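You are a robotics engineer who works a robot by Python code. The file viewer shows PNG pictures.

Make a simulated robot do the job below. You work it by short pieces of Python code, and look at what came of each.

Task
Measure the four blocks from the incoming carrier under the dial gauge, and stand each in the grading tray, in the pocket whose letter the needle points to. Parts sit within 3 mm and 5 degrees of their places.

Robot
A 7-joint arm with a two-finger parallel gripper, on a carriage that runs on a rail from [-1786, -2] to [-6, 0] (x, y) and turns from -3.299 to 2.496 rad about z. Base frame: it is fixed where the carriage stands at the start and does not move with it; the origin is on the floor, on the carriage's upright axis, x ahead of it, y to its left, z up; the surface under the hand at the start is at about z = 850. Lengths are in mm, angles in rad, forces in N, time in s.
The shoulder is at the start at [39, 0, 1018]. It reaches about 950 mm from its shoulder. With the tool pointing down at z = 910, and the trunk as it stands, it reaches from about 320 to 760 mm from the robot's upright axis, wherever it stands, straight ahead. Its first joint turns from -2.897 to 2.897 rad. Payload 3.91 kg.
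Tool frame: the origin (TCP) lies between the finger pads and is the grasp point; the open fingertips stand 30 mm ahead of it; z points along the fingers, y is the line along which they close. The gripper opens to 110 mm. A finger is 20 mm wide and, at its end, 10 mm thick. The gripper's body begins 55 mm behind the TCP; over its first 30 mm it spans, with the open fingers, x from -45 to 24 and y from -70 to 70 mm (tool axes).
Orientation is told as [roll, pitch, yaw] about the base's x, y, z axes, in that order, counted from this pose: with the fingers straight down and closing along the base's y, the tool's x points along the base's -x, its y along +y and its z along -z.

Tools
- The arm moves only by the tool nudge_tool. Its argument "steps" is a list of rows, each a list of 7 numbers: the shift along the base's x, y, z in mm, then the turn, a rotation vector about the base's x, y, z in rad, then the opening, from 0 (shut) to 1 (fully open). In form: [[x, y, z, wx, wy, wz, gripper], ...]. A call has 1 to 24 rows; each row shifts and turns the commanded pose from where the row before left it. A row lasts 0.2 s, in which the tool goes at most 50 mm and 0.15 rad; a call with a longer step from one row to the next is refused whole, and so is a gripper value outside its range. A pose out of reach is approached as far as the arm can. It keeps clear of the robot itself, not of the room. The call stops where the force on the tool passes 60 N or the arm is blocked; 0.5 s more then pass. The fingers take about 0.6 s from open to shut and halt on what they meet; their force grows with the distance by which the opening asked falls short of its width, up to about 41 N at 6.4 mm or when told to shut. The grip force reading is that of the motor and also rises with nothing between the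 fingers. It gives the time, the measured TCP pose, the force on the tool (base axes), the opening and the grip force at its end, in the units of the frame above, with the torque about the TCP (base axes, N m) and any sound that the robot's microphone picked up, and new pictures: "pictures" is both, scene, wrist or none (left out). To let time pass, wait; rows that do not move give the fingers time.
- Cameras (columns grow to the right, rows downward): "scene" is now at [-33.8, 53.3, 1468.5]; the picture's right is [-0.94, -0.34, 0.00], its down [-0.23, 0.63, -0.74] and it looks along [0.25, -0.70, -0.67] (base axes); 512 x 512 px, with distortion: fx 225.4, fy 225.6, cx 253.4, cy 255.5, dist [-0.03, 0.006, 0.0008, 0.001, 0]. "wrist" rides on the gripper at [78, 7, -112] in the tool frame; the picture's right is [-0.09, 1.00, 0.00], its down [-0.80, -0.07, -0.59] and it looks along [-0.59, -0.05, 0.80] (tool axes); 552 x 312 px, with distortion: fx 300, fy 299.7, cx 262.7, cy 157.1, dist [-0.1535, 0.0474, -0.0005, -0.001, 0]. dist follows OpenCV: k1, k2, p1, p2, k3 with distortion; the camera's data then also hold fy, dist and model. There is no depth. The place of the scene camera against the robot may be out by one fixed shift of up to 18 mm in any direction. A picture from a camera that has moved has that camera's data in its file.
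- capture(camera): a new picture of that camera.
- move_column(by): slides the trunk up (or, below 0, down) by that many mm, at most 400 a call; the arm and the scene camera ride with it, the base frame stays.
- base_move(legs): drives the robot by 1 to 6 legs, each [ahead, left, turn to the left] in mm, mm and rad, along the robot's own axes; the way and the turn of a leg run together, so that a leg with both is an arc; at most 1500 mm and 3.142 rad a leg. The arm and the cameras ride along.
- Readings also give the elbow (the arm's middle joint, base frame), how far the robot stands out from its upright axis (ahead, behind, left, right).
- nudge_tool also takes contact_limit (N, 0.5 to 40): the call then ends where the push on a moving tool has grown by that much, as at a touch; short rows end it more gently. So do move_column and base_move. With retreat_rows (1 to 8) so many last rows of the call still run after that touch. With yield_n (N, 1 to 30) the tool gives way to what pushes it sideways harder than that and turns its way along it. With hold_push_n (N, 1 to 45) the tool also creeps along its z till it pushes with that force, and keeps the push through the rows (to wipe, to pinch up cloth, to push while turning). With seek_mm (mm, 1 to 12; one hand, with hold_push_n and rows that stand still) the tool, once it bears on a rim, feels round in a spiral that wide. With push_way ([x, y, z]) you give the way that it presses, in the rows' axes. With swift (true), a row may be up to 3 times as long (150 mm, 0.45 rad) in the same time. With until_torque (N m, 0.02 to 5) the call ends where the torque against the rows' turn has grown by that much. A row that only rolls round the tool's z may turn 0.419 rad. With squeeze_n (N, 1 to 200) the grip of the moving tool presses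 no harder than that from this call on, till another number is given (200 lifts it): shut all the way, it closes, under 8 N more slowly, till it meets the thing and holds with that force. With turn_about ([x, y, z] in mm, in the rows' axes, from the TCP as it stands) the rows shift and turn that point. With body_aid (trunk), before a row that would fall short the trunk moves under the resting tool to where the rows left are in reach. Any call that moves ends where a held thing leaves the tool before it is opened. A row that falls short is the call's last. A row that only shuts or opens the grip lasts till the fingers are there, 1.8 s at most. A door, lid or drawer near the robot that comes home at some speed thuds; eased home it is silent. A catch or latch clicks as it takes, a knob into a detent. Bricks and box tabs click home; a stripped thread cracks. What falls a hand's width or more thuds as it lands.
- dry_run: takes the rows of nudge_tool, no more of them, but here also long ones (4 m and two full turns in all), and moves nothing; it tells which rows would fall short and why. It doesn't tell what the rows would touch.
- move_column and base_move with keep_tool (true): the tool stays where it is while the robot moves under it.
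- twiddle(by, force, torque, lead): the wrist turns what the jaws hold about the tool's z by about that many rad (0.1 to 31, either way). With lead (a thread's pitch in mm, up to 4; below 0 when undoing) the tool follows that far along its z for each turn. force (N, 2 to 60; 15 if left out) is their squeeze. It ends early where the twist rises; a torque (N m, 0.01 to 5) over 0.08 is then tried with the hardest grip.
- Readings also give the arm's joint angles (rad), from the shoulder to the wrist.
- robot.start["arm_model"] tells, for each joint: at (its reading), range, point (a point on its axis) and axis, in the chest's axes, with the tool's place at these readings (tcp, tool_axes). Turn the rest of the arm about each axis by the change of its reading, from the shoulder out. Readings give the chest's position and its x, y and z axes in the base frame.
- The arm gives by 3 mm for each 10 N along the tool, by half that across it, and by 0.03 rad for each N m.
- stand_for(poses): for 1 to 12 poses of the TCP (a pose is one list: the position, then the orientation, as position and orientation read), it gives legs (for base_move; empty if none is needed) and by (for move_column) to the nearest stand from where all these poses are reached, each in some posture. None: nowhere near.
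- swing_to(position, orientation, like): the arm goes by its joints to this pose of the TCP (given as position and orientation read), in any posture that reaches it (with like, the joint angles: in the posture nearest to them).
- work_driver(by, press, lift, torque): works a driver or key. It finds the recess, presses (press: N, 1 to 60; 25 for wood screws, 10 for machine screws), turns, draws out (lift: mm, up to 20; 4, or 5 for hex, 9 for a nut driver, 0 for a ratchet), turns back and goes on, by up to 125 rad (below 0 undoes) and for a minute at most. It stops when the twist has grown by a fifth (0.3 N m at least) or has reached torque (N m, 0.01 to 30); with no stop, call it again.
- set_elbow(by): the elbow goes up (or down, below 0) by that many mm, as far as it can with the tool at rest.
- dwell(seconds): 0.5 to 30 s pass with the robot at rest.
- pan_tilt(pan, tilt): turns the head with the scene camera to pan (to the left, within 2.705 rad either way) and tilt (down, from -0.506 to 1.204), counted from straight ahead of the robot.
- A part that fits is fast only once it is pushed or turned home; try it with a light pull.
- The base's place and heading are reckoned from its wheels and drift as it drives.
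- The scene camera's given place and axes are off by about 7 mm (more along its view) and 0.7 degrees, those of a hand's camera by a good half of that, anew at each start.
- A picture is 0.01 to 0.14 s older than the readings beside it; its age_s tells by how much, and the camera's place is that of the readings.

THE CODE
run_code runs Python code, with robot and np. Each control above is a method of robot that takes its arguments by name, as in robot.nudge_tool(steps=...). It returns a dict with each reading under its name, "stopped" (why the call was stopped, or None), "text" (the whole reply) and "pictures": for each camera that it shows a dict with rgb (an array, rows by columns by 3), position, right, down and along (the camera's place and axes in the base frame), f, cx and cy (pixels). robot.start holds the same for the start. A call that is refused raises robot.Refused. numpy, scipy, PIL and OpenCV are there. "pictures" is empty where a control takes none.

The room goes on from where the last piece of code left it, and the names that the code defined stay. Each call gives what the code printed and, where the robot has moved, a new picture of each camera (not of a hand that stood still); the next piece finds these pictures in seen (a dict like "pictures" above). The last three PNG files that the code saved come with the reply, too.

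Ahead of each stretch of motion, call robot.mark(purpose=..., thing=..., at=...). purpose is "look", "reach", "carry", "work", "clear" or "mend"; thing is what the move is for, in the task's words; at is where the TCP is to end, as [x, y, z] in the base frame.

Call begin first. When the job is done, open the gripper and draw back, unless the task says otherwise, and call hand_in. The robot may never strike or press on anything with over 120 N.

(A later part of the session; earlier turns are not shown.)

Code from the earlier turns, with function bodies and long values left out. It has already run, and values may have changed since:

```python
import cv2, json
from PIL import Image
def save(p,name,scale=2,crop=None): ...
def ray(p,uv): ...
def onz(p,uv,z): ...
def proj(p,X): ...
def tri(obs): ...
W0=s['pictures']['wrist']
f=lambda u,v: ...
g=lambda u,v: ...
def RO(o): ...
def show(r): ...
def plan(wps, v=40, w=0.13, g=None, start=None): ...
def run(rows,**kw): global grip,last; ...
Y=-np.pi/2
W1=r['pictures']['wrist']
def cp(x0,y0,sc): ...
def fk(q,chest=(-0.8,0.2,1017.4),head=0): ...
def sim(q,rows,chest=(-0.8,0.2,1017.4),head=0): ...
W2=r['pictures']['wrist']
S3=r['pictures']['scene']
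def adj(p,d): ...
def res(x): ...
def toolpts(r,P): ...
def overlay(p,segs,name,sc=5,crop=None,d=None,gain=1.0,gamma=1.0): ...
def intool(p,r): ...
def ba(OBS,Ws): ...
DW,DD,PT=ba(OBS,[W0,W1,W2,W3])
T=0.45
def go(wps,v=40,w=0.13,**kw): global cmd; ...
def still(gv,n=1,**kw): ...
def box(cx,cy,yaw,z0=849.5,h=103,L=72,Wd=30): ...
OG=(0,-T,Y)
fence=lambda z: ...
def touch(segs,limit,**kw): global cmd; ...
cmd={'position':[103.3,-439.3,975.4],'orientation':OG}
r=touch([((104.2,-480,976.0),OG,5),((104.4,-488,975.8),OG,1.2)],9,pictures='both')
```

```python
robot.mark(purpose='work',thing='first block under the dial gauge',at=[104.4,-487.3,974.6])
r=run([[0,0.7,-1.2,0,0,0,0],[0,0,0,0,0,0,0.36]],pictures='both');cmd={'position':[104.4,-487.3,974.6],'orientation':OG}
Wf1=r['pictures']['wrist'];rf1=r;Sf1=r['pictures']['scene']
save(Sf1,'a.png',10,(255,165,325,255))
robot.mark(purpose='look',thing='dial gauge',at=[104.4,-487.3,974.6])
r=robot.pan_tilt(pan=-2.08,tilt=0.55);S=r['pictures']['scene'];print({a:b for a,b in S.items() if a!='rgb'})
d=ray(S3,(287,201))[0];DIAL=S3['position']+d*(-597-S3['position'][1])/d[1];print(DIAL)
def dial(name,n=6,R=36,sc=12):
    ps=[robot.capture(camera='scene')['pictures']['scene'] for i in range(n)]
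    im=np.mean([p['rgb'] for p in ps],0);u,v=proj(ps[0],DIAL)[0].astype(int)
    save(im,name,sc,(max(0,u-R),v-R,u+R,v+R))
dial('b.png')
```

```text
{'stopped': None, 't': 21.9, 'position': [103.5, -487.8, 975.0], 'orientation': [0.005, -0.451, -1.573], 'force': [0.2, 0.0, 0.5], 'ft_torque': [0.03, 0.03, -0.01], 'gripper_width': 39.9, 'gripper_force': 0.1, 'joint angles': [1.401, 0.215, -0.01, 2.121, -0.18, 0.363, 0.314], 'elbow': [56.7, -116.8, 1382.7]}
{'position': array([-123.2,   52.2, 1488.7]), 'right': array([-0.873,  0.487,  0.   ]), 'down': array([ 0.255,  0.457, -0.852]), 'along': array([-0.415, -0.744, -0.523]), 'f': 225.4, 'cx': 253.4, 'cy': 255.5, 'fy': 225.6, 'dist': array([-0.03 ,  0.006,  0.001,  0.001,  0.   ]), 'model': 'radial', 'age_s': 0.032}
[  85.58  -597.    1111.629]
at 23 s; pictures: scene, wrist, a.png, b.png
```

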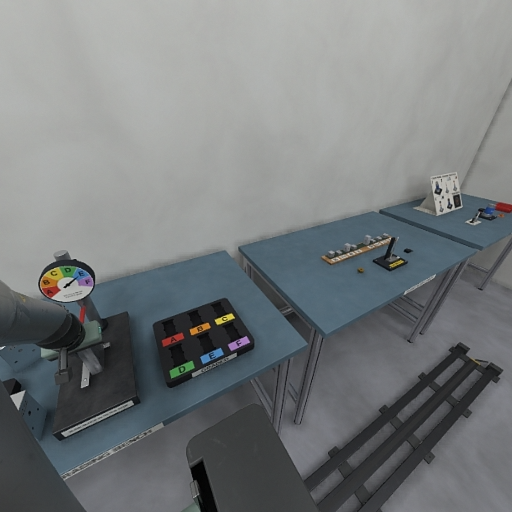

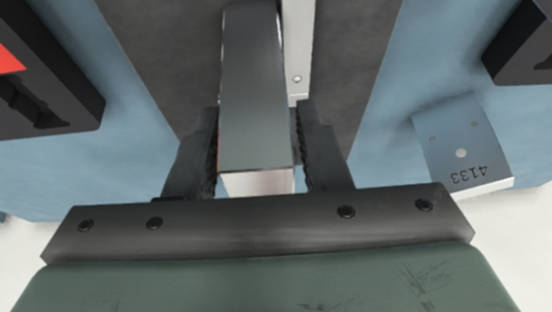

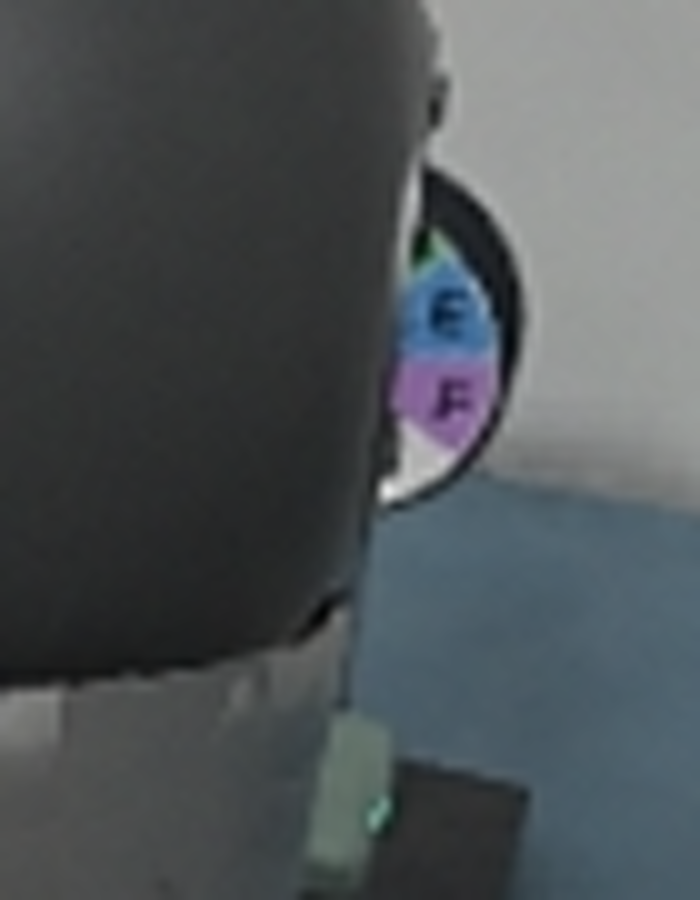

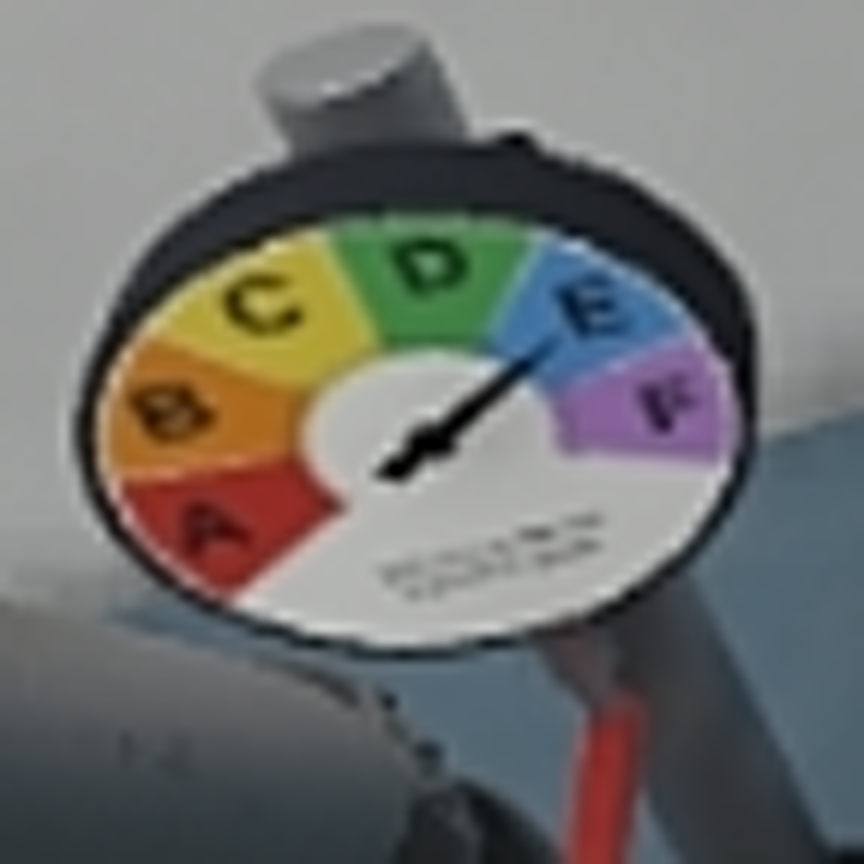

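```python
def ortho(p,x0,x1,y0,y1,z,sc=4,d=None,gamma=0.6,grid=10,rects=()):
    # top view: columns grow with x, rows grow as y falls
    pp=adj(p,DW if d is None else d)
    xs=x0+(np.arange(int((x1-x0)*sc))+.5)/sc;ys=y1-(np.arange(int((y1-y0)*sc))+.5)/sc
    X,Yy=np.meshgrid(xs,ys);P=np.stack([X,Yy,np.full_like(X,z)],-1).reshape(-1,3)
    uv=proj(pp,P).reshape(*X.shape,2).astype(np.float32)
    im=(255*(np.asarray(p['rgb'])/255.)**gamma).astype(np.uint8)
    im=cv2.remap(im,uv[...,0],uv[...,1],cv2.INTER_CUBIC)
    for x in range(int(np.ceil(x0/grid)*grid),int(x1),grid):
        u=int((x-x0)*sc);cv2.line(im,(u,0),(u,8),(255,255,0))
        if x%(2*grid)==0:cv2.putText(im,str(x),(u-18,22),0,0.4,(255,255,0))
    for y in range(int(np.ceil(y0/grid)*grid),int(y1),grid):
        v=int((y1-y)*sc);cv2.line(im,(0,v),(8,v),(255,255,0))
        if y%(2*grid)==0:cv2.putText(im,str(y),(10,v+4),0,0.4,(255,255,0))
    for (cx,cy,w,l) in rects:
        cv2.rectangle(im,(int((cx-w/2-x0)*sc),int((y1-cy-l/2)*sc)),(int((cx+w/2-x0)*sc),int((y1-cy+l/2)*sc)),(255,0,0),1)
    return im
Image.fromarray(ortho(W1,-340,-40,-610,-340,879.4,4,DW+DD[1],gamma=0.5)).save('a.png')
Image.fromarray(ortho(W0,-160,-40,-610,-340,879.4,4,DW+DD[0],gamma=0.5)).save('b.png')
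Image.fromarray(ortho(W2,300,420,-590,-470,879.4,8,DW+DD[2],gamma=0.5)).save('c.png')
```

```text
at 23 s; pictures: a.png, b.png, c.png
```

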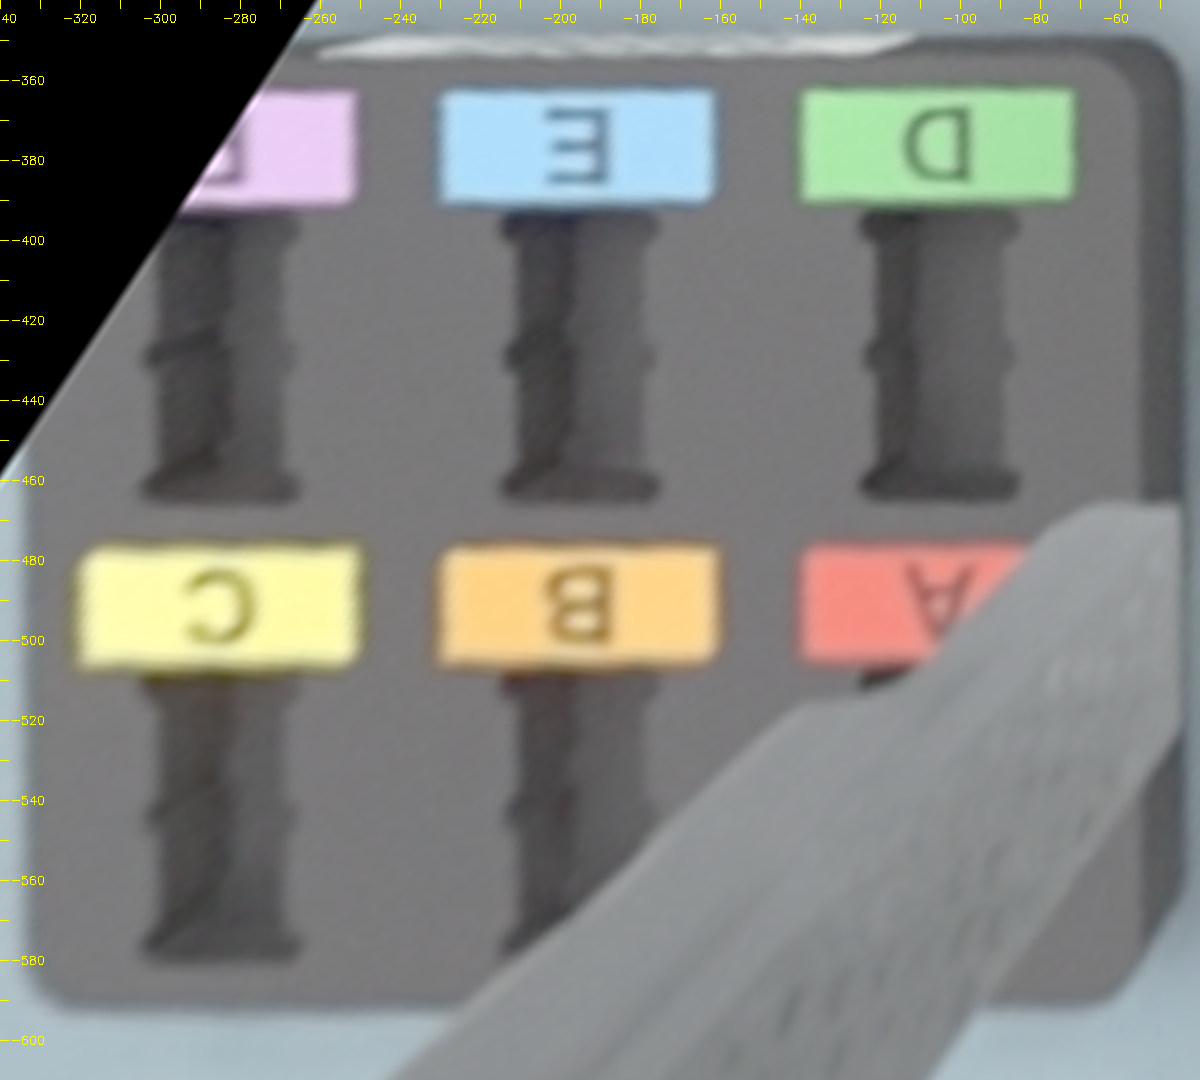

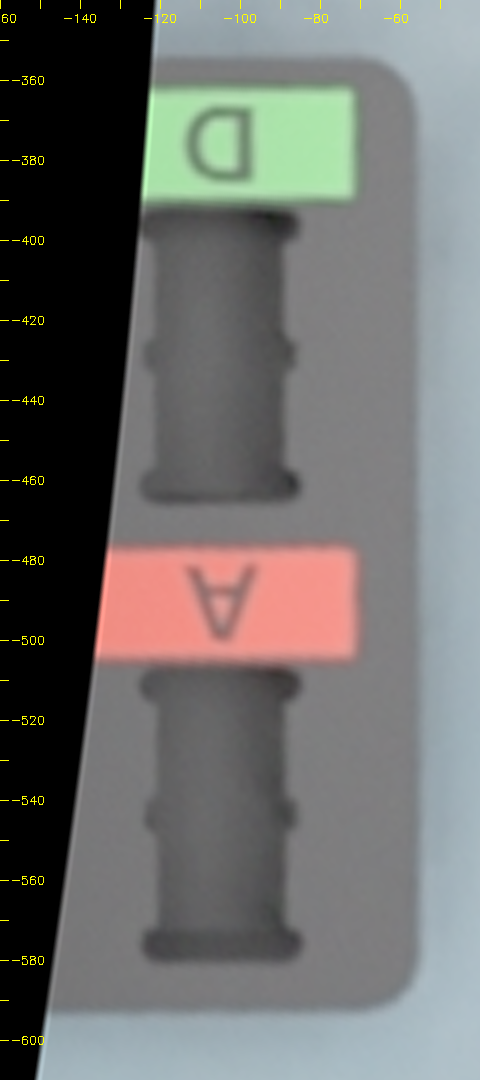

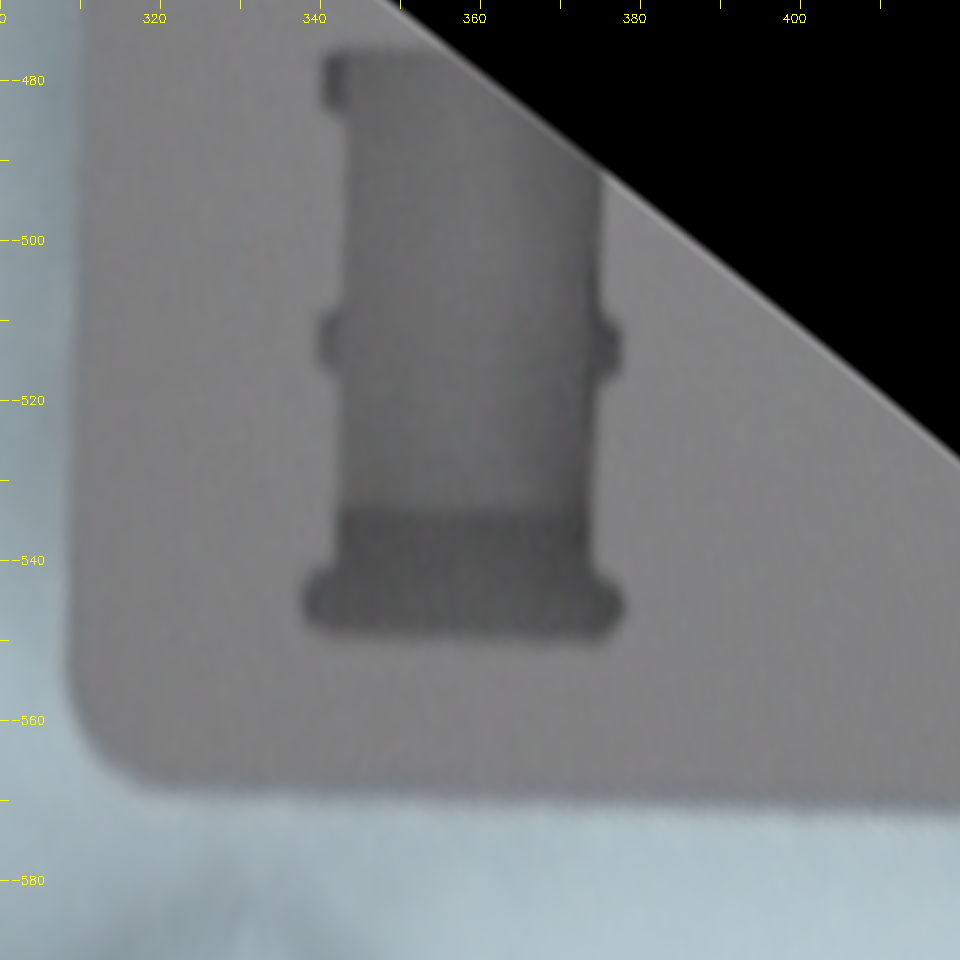

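```python
PK={'D':(-105,-428.7),'E':(-195,-429.1),'F':(-285,-429.5),'A':(-104.6,-543.5),'B':(-194.6,-543.9),'C':(-284.6,-544.3)}
OT=(0,-T,Y+0.004)
wps=[((85,-452,977.5),OG),((35,-425,1000),OG),((-140,-412,1005),OT),((-195,-412,980),OT)]
grip=0.0
tx=robot.dry_run(steps=plan(wps,30,start=cmd))['text'];print(tx);assert 'every row' in tx
robot.mark(purpose='reach',thing='first block',at=cmd['position'])
r=still(0)
robot.mark(purpose='carry',thing='first block to pocket E',at=[-195,-412,947])
r=go(wps,v=30,pictures='both');W6=r['pictures']['wrist'];r6=r
def pocket(k,z=879.4):
    x,y=PK[k];return [([(x-16,y-37,z),(x+16,y-37,z),(x+16,y+37,z),(x-16,y+37,z),(x-16,y-37,z)],(0,255,0)),([(x-34.2,y+38.5,z),(x+34.2,y+38.5,z),(x+34.2,y+66.8,z),(x-34.2,y+66.8,z),(x-34.2,y+38.5,z)],(0,255,0))]
ALLP=sum([pocket(k) for k in PK],[])
p=r['position']
overlay(W6,ALLP+box(p[0],p[1]-17,Y,z0=p[2]-86.3,h=105,L=70),'a.png',4,(90,0,430,200),gamma=0.6)
Image.fromarray(ortho(W6,-340,-40,-610,-360,879.4,4,gamma=0.5)).save('b.png')
save(r['pictures']['scene'],'c.png',6,(130,260,290,410))
```

```text
every row is in reach
{'stopped': None, 't': 24.0, 'position': [103.4, -487.5, 974.8], 'orientation': [0.002, -0.452, -1.572], 'force': [0.9, 0.0, 0.2], 'ft_torque': [0.01, 0.08, -0.03], 'gripper_width': 30.0, 'gripper_force': 40.4, 'joint angles': [1.398, 0.215, -0.012, 2.122, -0.185, 0.363, 0.319], 'elbow': [60.6, -116.0, 1382.3]}
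{'stopped': None, 't': 27.3, 'position': [-196.0, -412.5, 978.5], 'orientation': [0.0, -0.454, -1.566], 'force': [-0.3, 1.4, -5.8], 'ft_torque': [0.1, 0.03, 0.01], 'gripper_width': 30.0, 'gripper_force': 41.2, 'joint angles': [1.99, 0.202, -0.234, 2.131, 0.651, 0.532, -1.164], 'elbow': [-15.5, -99.7, 1383.3]}
at 27 s; pictures: scene, wrist, a.png, b.png, c.png
```

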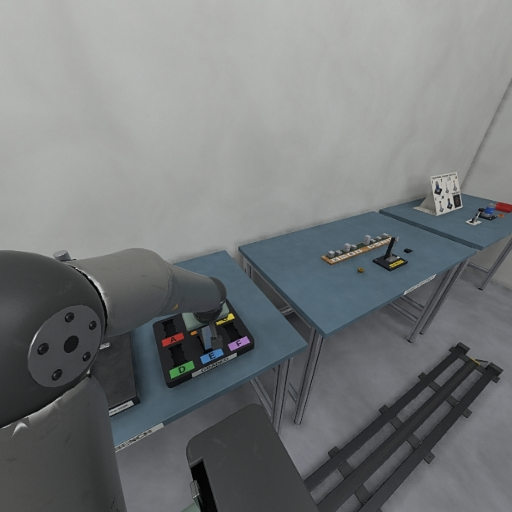

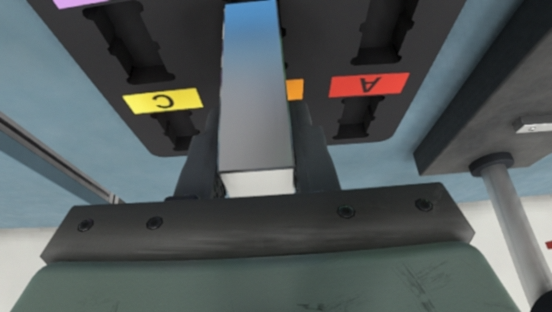

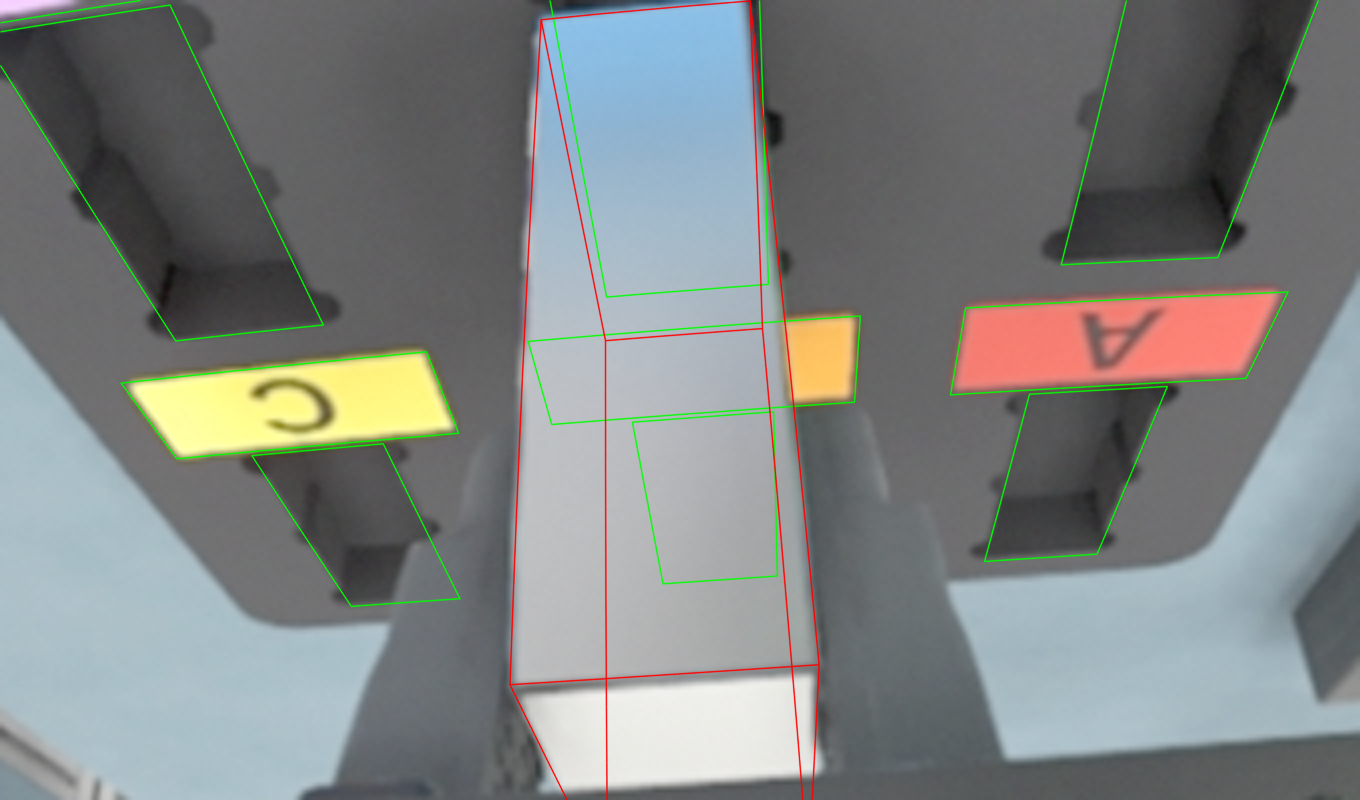

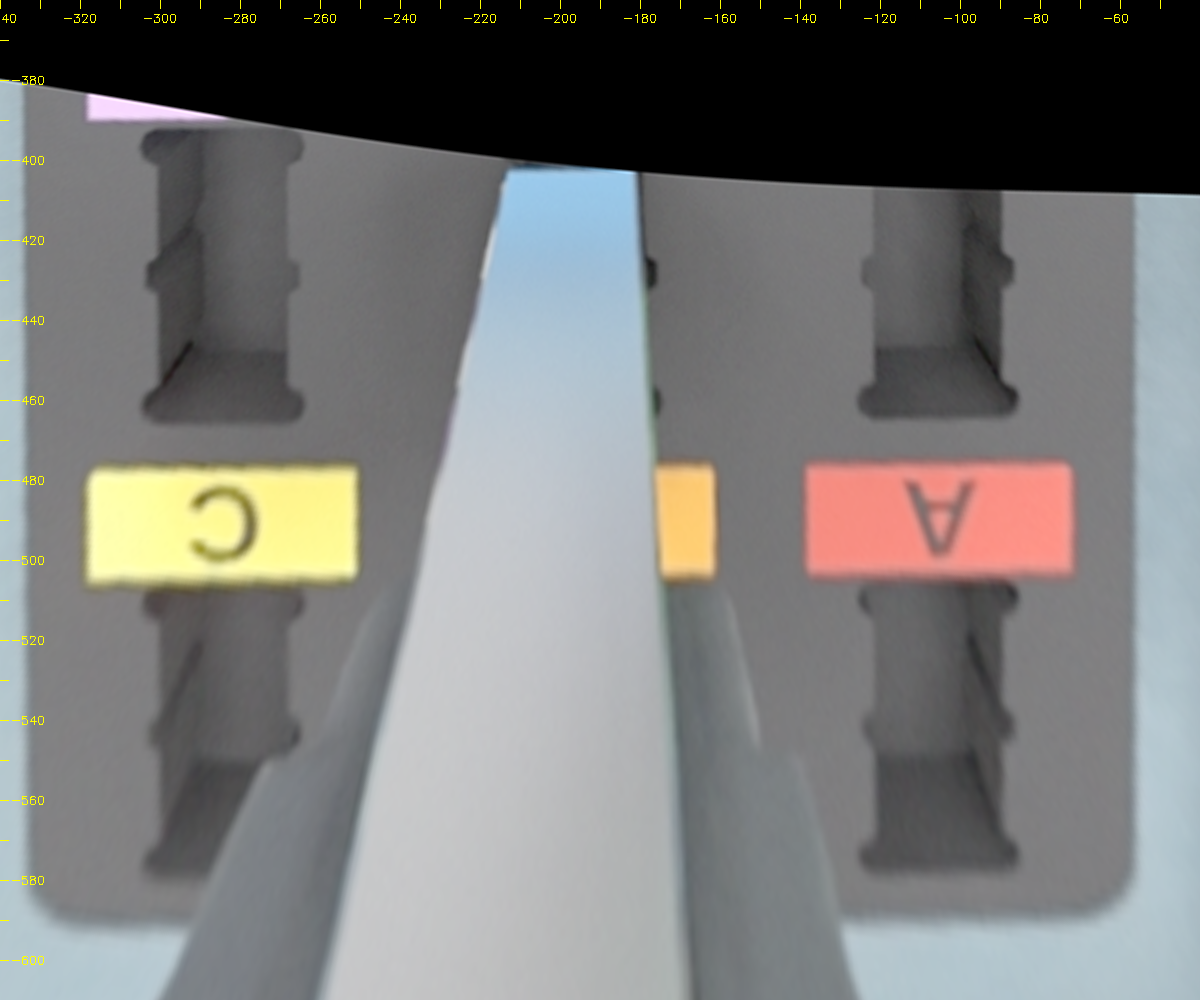

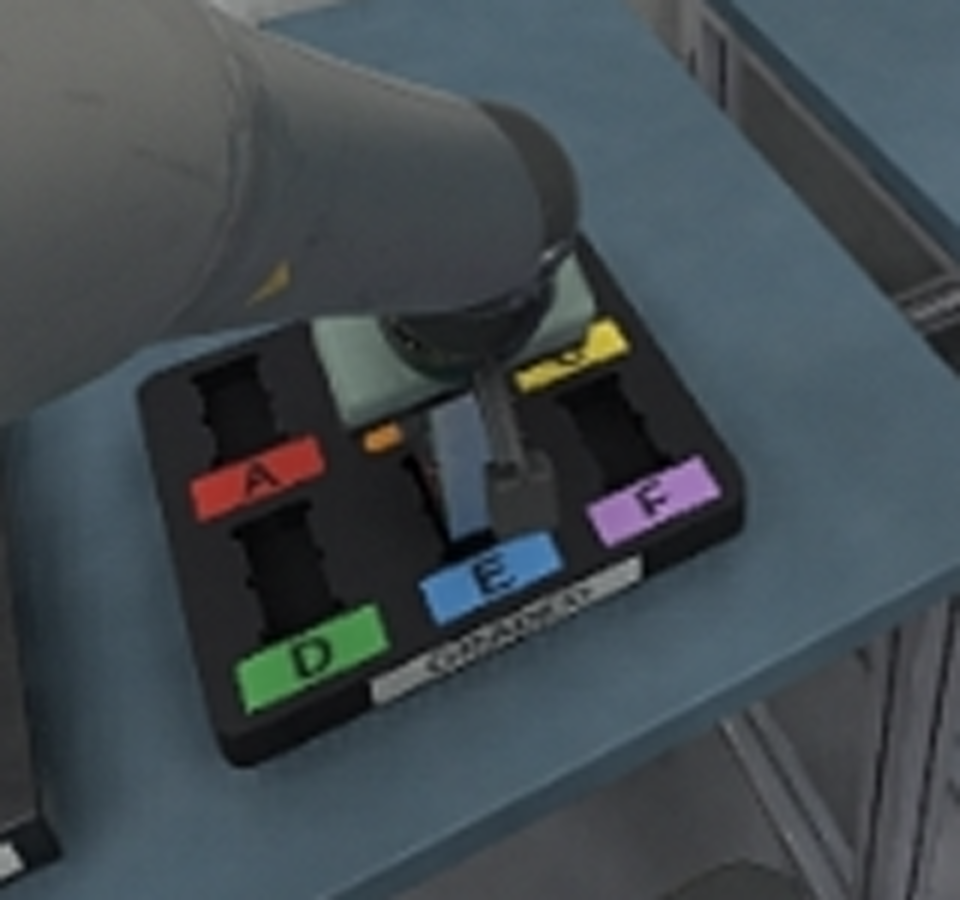

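```python
r=touch([((-193.8,-411.6,969),OT,4),((-193.8,-411.6,962),OT,2),((-193.8,-411.6,951),OT,3.7),((-193.8,-411.6,942),OT,1.3)],7,pictures='both')
save(r['pictures']['wrist'],'a.png',2.5)
```

```text
{'stopped': "stopped in row 17: the force on the tool changed by as much as was asked; the commanded pose now lies on the row's line, as far along as the tool got", 't': 31.4, 'position': [-194.4, -412.4, 945.0], 'orientation': [0.0, -0.454, -1.566], 'force': [-0.4, -0.7, -5.1], 'ft_torque': [0.1, 0.01, -0.02], 'gripper_width': 30.0, 'gripper_force': 41.3, 'joint angles': [2.025, 0.262, -0.194, 2.168, 0.771, 0.457, -1.293], 'elbow': [-29.5, -117.0, 1375.4]}
at 31 s; pictures: scene, wrist, a.png
```

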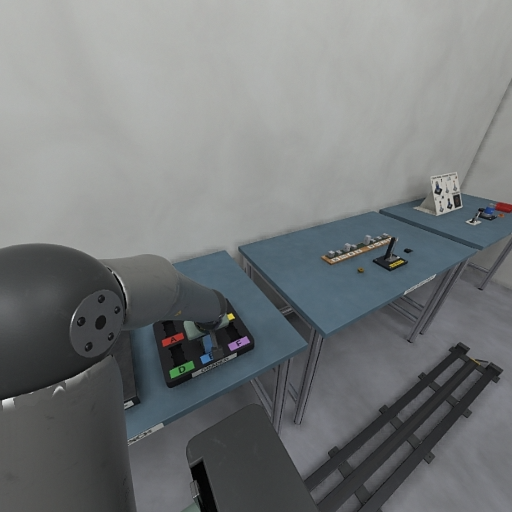

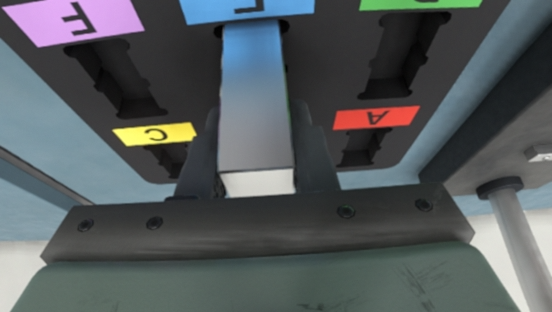

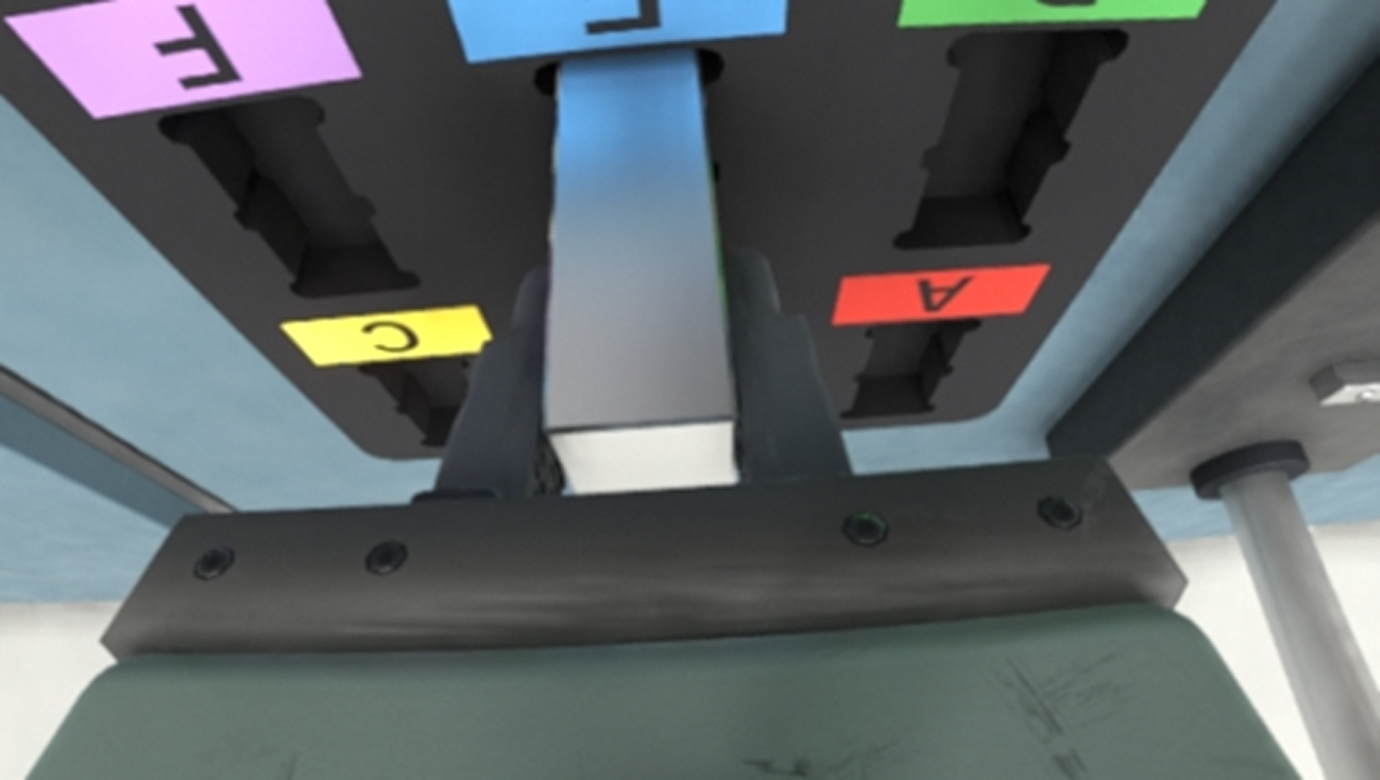

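```python
robot.mark(purpose='clear',thing='first block',at=[-194,-388,1008])
r=still(0.45)
r=go([((-194.2,-388,1008),OT,0.5)],v=32,pictures='wrist');W7=r['pictures']['wrist']
o=(0,-T,Y-0.029)
robot.mark(purpose='reach',thing='second block',at=[248.3,-394,935])
r=go([((-150,-380,1022),OT),((205,-368,1018),o),((249,-371,995),o,0.52)],v=42,pictures='wrist');W8=r['pictures']['wrist']
overlay(W8,box(247.8,-411,np.pi/2-0.029,L=70),'a.png',2.5);save(W7,'b.png',2.5)
```

```text
{'stopped': None, 't': 31.9, 'position': [-194.5, -412.5, 945.2], 'orientation': [0.0, -0.454, -1.566], 'force': [0.7, -0.1, -0.4], 'ft_torque': [-0.01, 0.05, 0.0], 'gripper_width': 49.9, 'gripper_force': 0.1, 'joint angles': [2.025, 0.264, -0.194, 2.168, 0.771, 0.457, -1.292], 'elbow': [-29.1, -119.2, 1378.5]}
{'stopped': None, 't': 33.1, 'position': [-193.3, -386.9, 1008.0], 'orientation': [-0.001, -0.454, -1.566], 'force': [0.5, -0.3, 1.0], 'ft_torque': [0.02, -0.01, 0.01], 'gripper_width': 56.1, 'gripper_force': 0.1, 'joint angles': [1.972, 0.106, -0.279, 2.161, 0.572, 0.592, -1.112], 'elbow': [0.1, -66.6, 1390.4]}
{'stopped': None, 't': 36.2, 'position': [248.6, -370.8, 993.3], 'orientation': [0.0, -0.451, -1.597], 'force': [0.3, 0.5, -0.5], 'ft_torque': [-0.03, -0.04, 0.01], 'gripper_width': 56.1, 'gripper_force': 0.1, 'joint angles': [1.644, 0.093, 0.75, 2.25, -0.677, 0.569, 1.222], 'elbow': [60.1, -63.4, 1393.3]}
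at 36 s; pictures: scene, wrist, a.png, b.png
```

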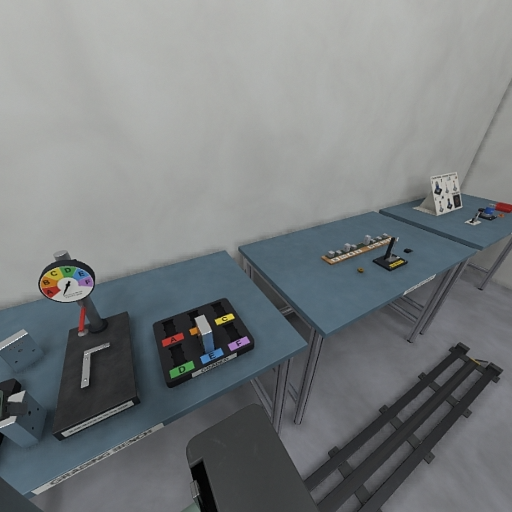

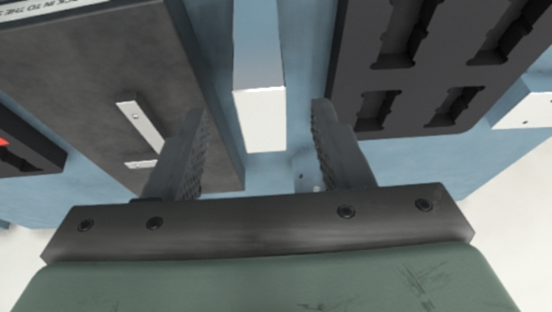

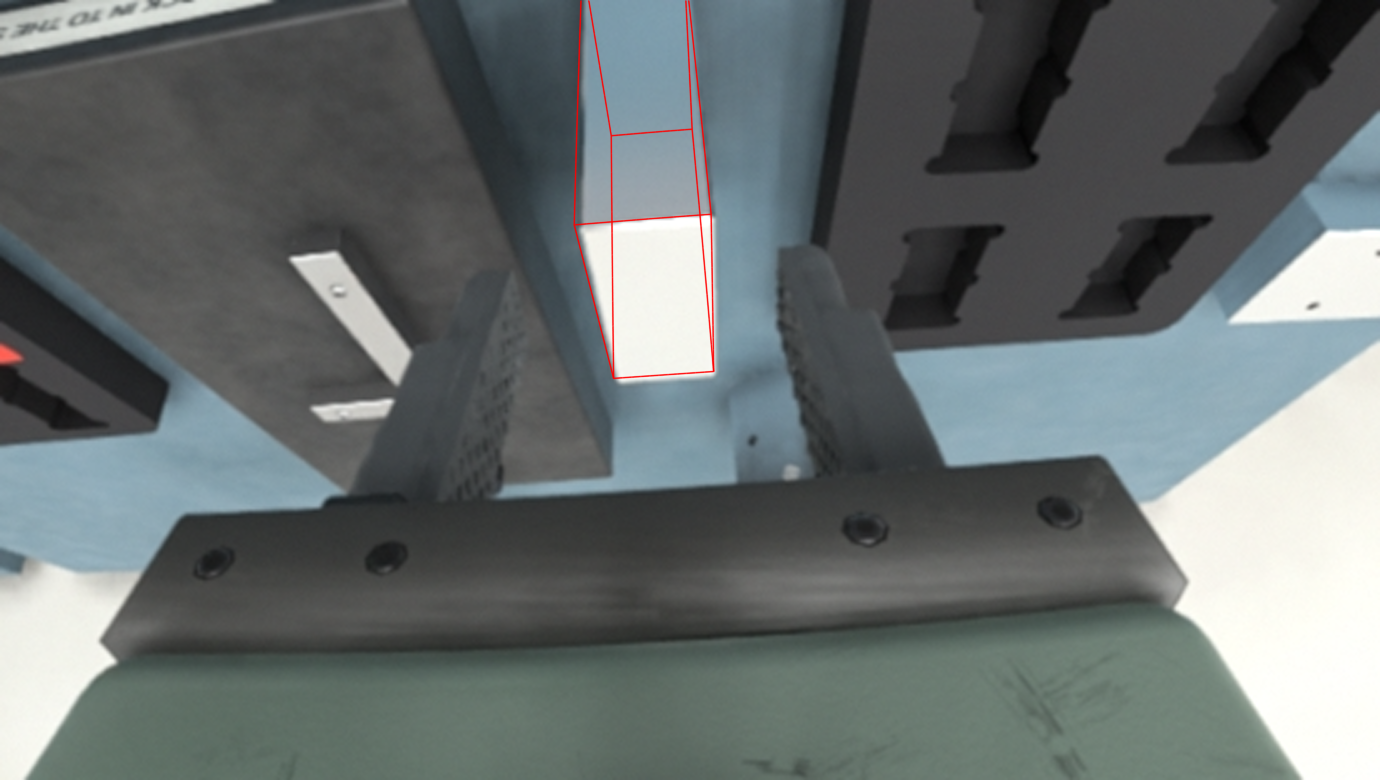

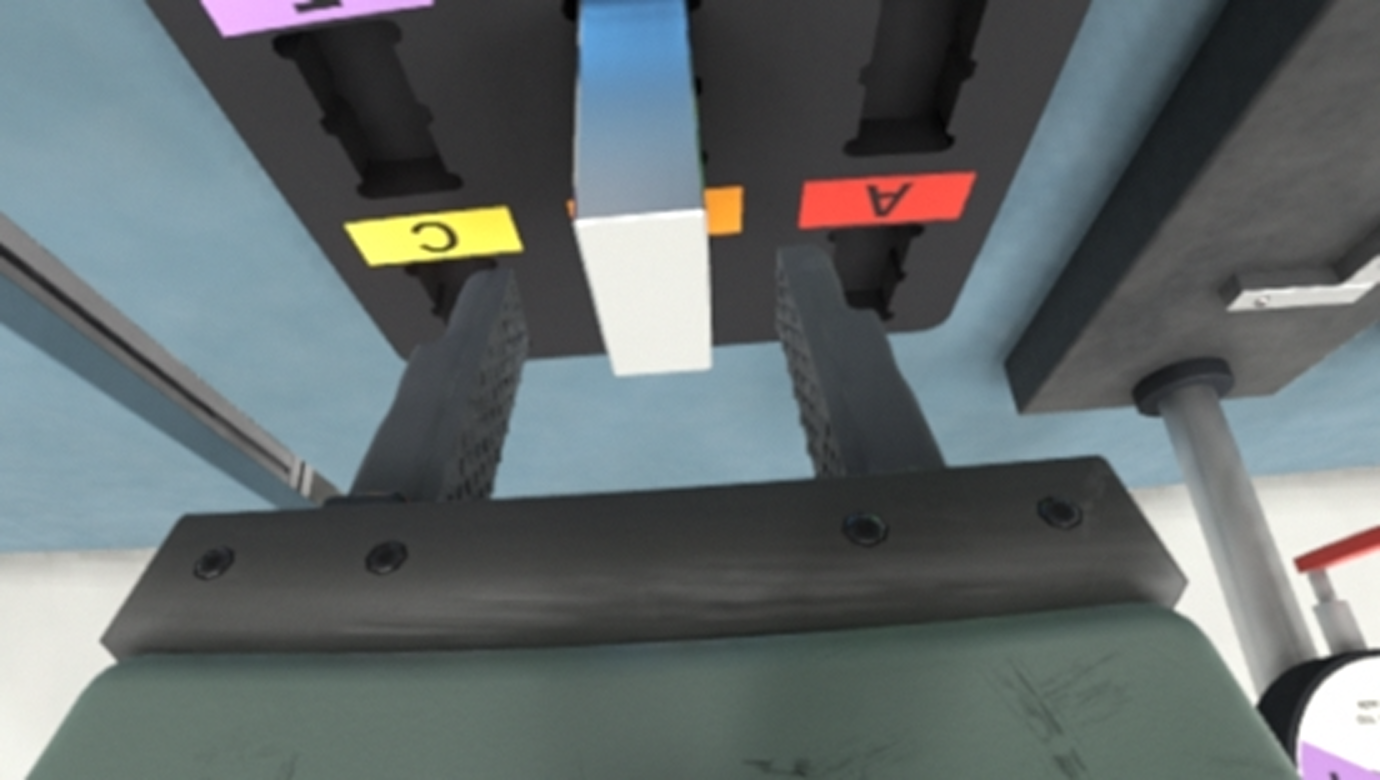

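```python
r=go([((248.7,-394.5,935.5),o,0.48)],v=22)
r=still(0,pictures='wrist');rg2=r;Wg2=r['pictures']['wrist']
assert 27<r['gripper_width']<33
robot.mark(purpose='carry',thing='second block',at=[102.5,-436,982])
r=go([((244,-395,985),o),((215,-402,1003),OG),((112,-428,1002),OG),((102.3,-432,995),OG),((102.3,-436,982),OG)],v=30)
robot.mark(purpose='work',thing='second block under the dial gauge',at=[104.4,-487.5,975])
r=touch([((103,-443,976.5),OG,5),((104.2,-481,976.5),OG,5),((104.4,-488.3,976.2),OG,1.3)],9,pictures='both')
save(r['pictures']['wrist'],'a.png',2.5);dial('b.png',2)
```

```text
{'stopped': None, 't': 37.4, 'position': [249.0, -394.1, 934.7], 'orientation': [-0.002, -0.451, -1.596], 'force': [-0.3, 0.1, 0.4], 'ft_torque': [-0.01, -0.02, -0.04], 'gripper_width': 52.9, 'gripper_force': 0.0, 'joint angles': [1.573, 0.279, 0.675, 2.258, -1.04, 0.517, 1.539], 'elbow': [63.2, -134.4, 1374.1]}
{'stopped': None, 't': 38.0, 'position': [248.6, -394.7, 936.7], 'orientation': [0.0, -0.451, -1.596], 'force': [0.2, 0.2, 0.8], 'ft_torque': [-0.05, -0.04, -0.08], 'gripper_width': 29.9, 'gripper_force': 41.2, 'joint angles': [1.574, 0.276, 0.677, 2.258, -1.035, 0.517, 1.534], 'elbow': [61.9, -130.6, 1377.8]}
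{'stopped': None, 't': 40.6, 'position': [101.7, -435.3, 981.2], 'orientation': [0.001, -0.452, -1.571], 'force': [-0.4, 0.1, -5.5], 'ft_torque': [0.1, -0.01, 0.0], 'gripper_width': 29.9, 'gripper_force': 41.4, 'joint angles': [2.073, 0.112, 0.716, 2.271, -0.443, 0.372, 0.574], 'elbow': [26.8, -74.1, 1395.4]}
{'stopped': None, 't': 44.1, 'position': [104.6, -487.0, 976.0], 'orientation': [0.002, -0.447, -1.571], 'force': [0.2, 3.1, -6.0], 'ft_torque': [0.35, 0.04, 0.02], 'gripper_width': 29.9, 'gripper_force': 40.8, 'joint angles': [1.974, 0.257, 0.634, 2.119, -0.571, 0.429, 0.656], 'elbow': [7.9, -126.5, 1377.0]}
at 44 s; pictures: scene, wrist, a.png, b.png
```

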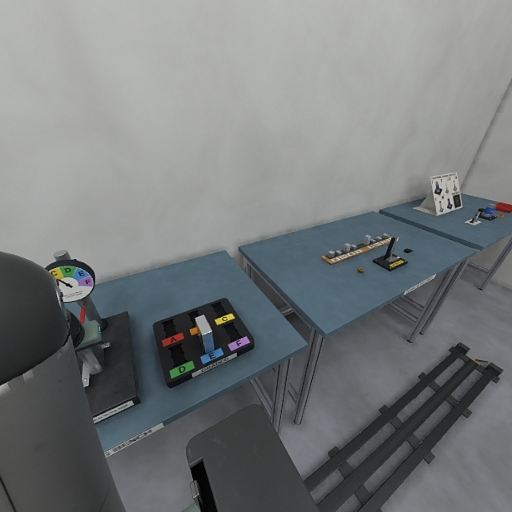

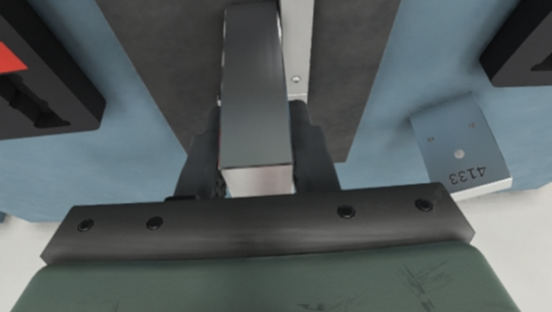

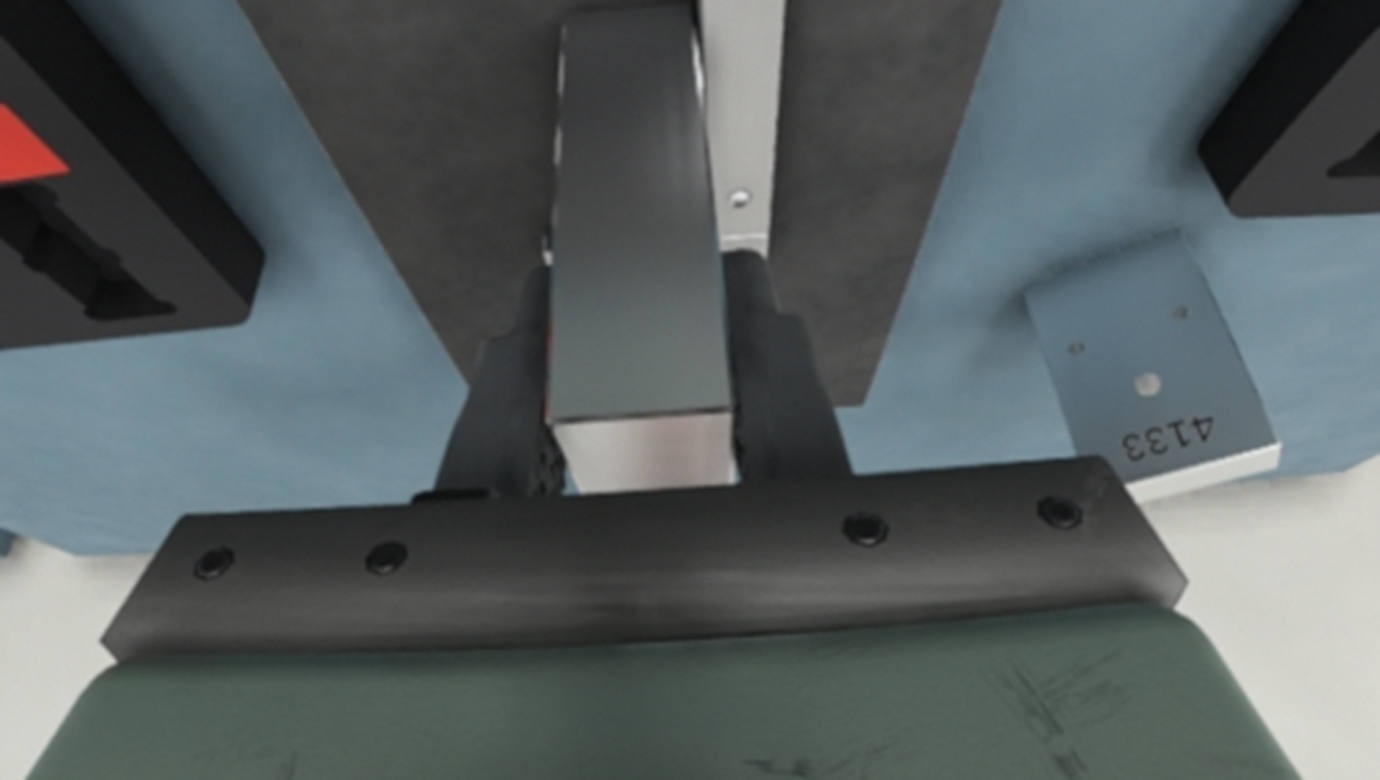

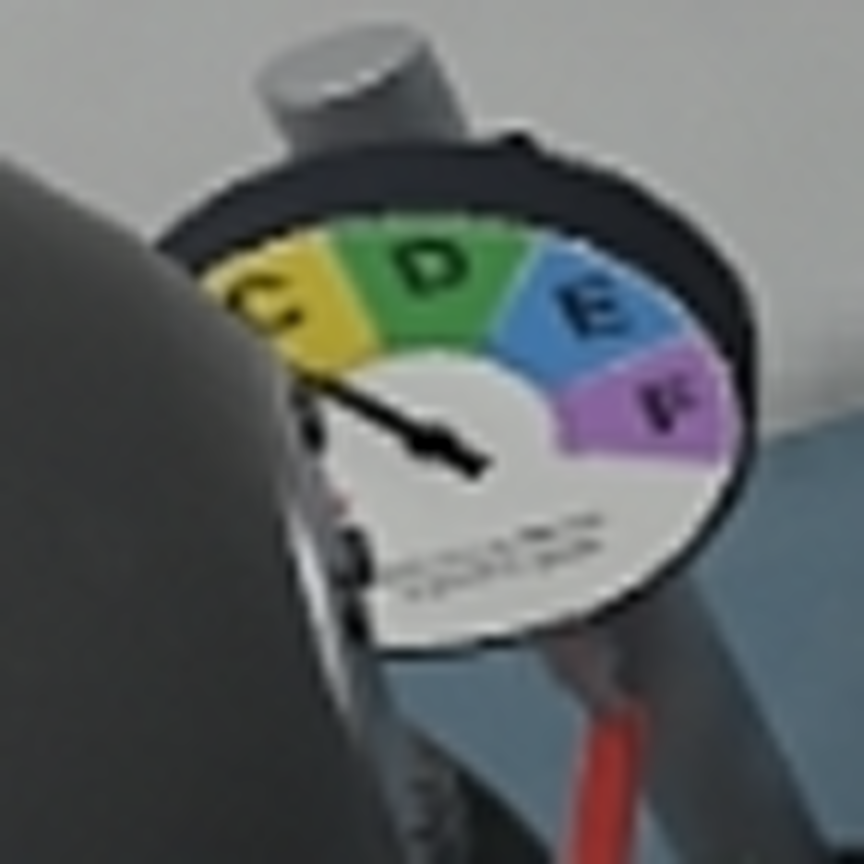

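```python
r=run([[0,0.7,-1.2,0,0,0,0],[0,0,0,0,0,0,0.36]]+[[0,0,0,0,0,0,0.36]]*4,pictures='both');cmd={'position':[104.4,-487.5,975],'orientation':OG}
def dial2(name,n=6,R=36,sc=12):
    ps=[robot.capture(camera='scene')['pictures']['scene'] for i in range(n)]
    im=np.mean([p['rgb'] for p in ps],0);u,v=proj(ps[0],DIAL)[0].astype(int)
    cr=lambda a:np.asarray(a,float)[v-R:v+R,u-R:u+R]
    save(np.hstack([cr(im),0.5*cr(im)+0.5*cr(S['rgb'])]),name,sc)
dial2('a.png',sc=10)
```

```text
{'stopped': None, 't': 45.8, 'position': [104.3, -488.8, 974.4], 'orientation': [-0.004, -0.453, -1.568], 'force': [-0.8, -0.1, 0.4], 'ft_torque': [0.03, -0.02, 0.0], 'gripper_width': 39.8, 'gripper_force': 0.1, 'joint angles': [1.962, 0.255, 0.623, 2.122, -0.588, 0.421, 0.672], 'elbow': [13.1, -125.8, 1377.9]}
at 46 s; pictures: scene, wrist, a.png
```

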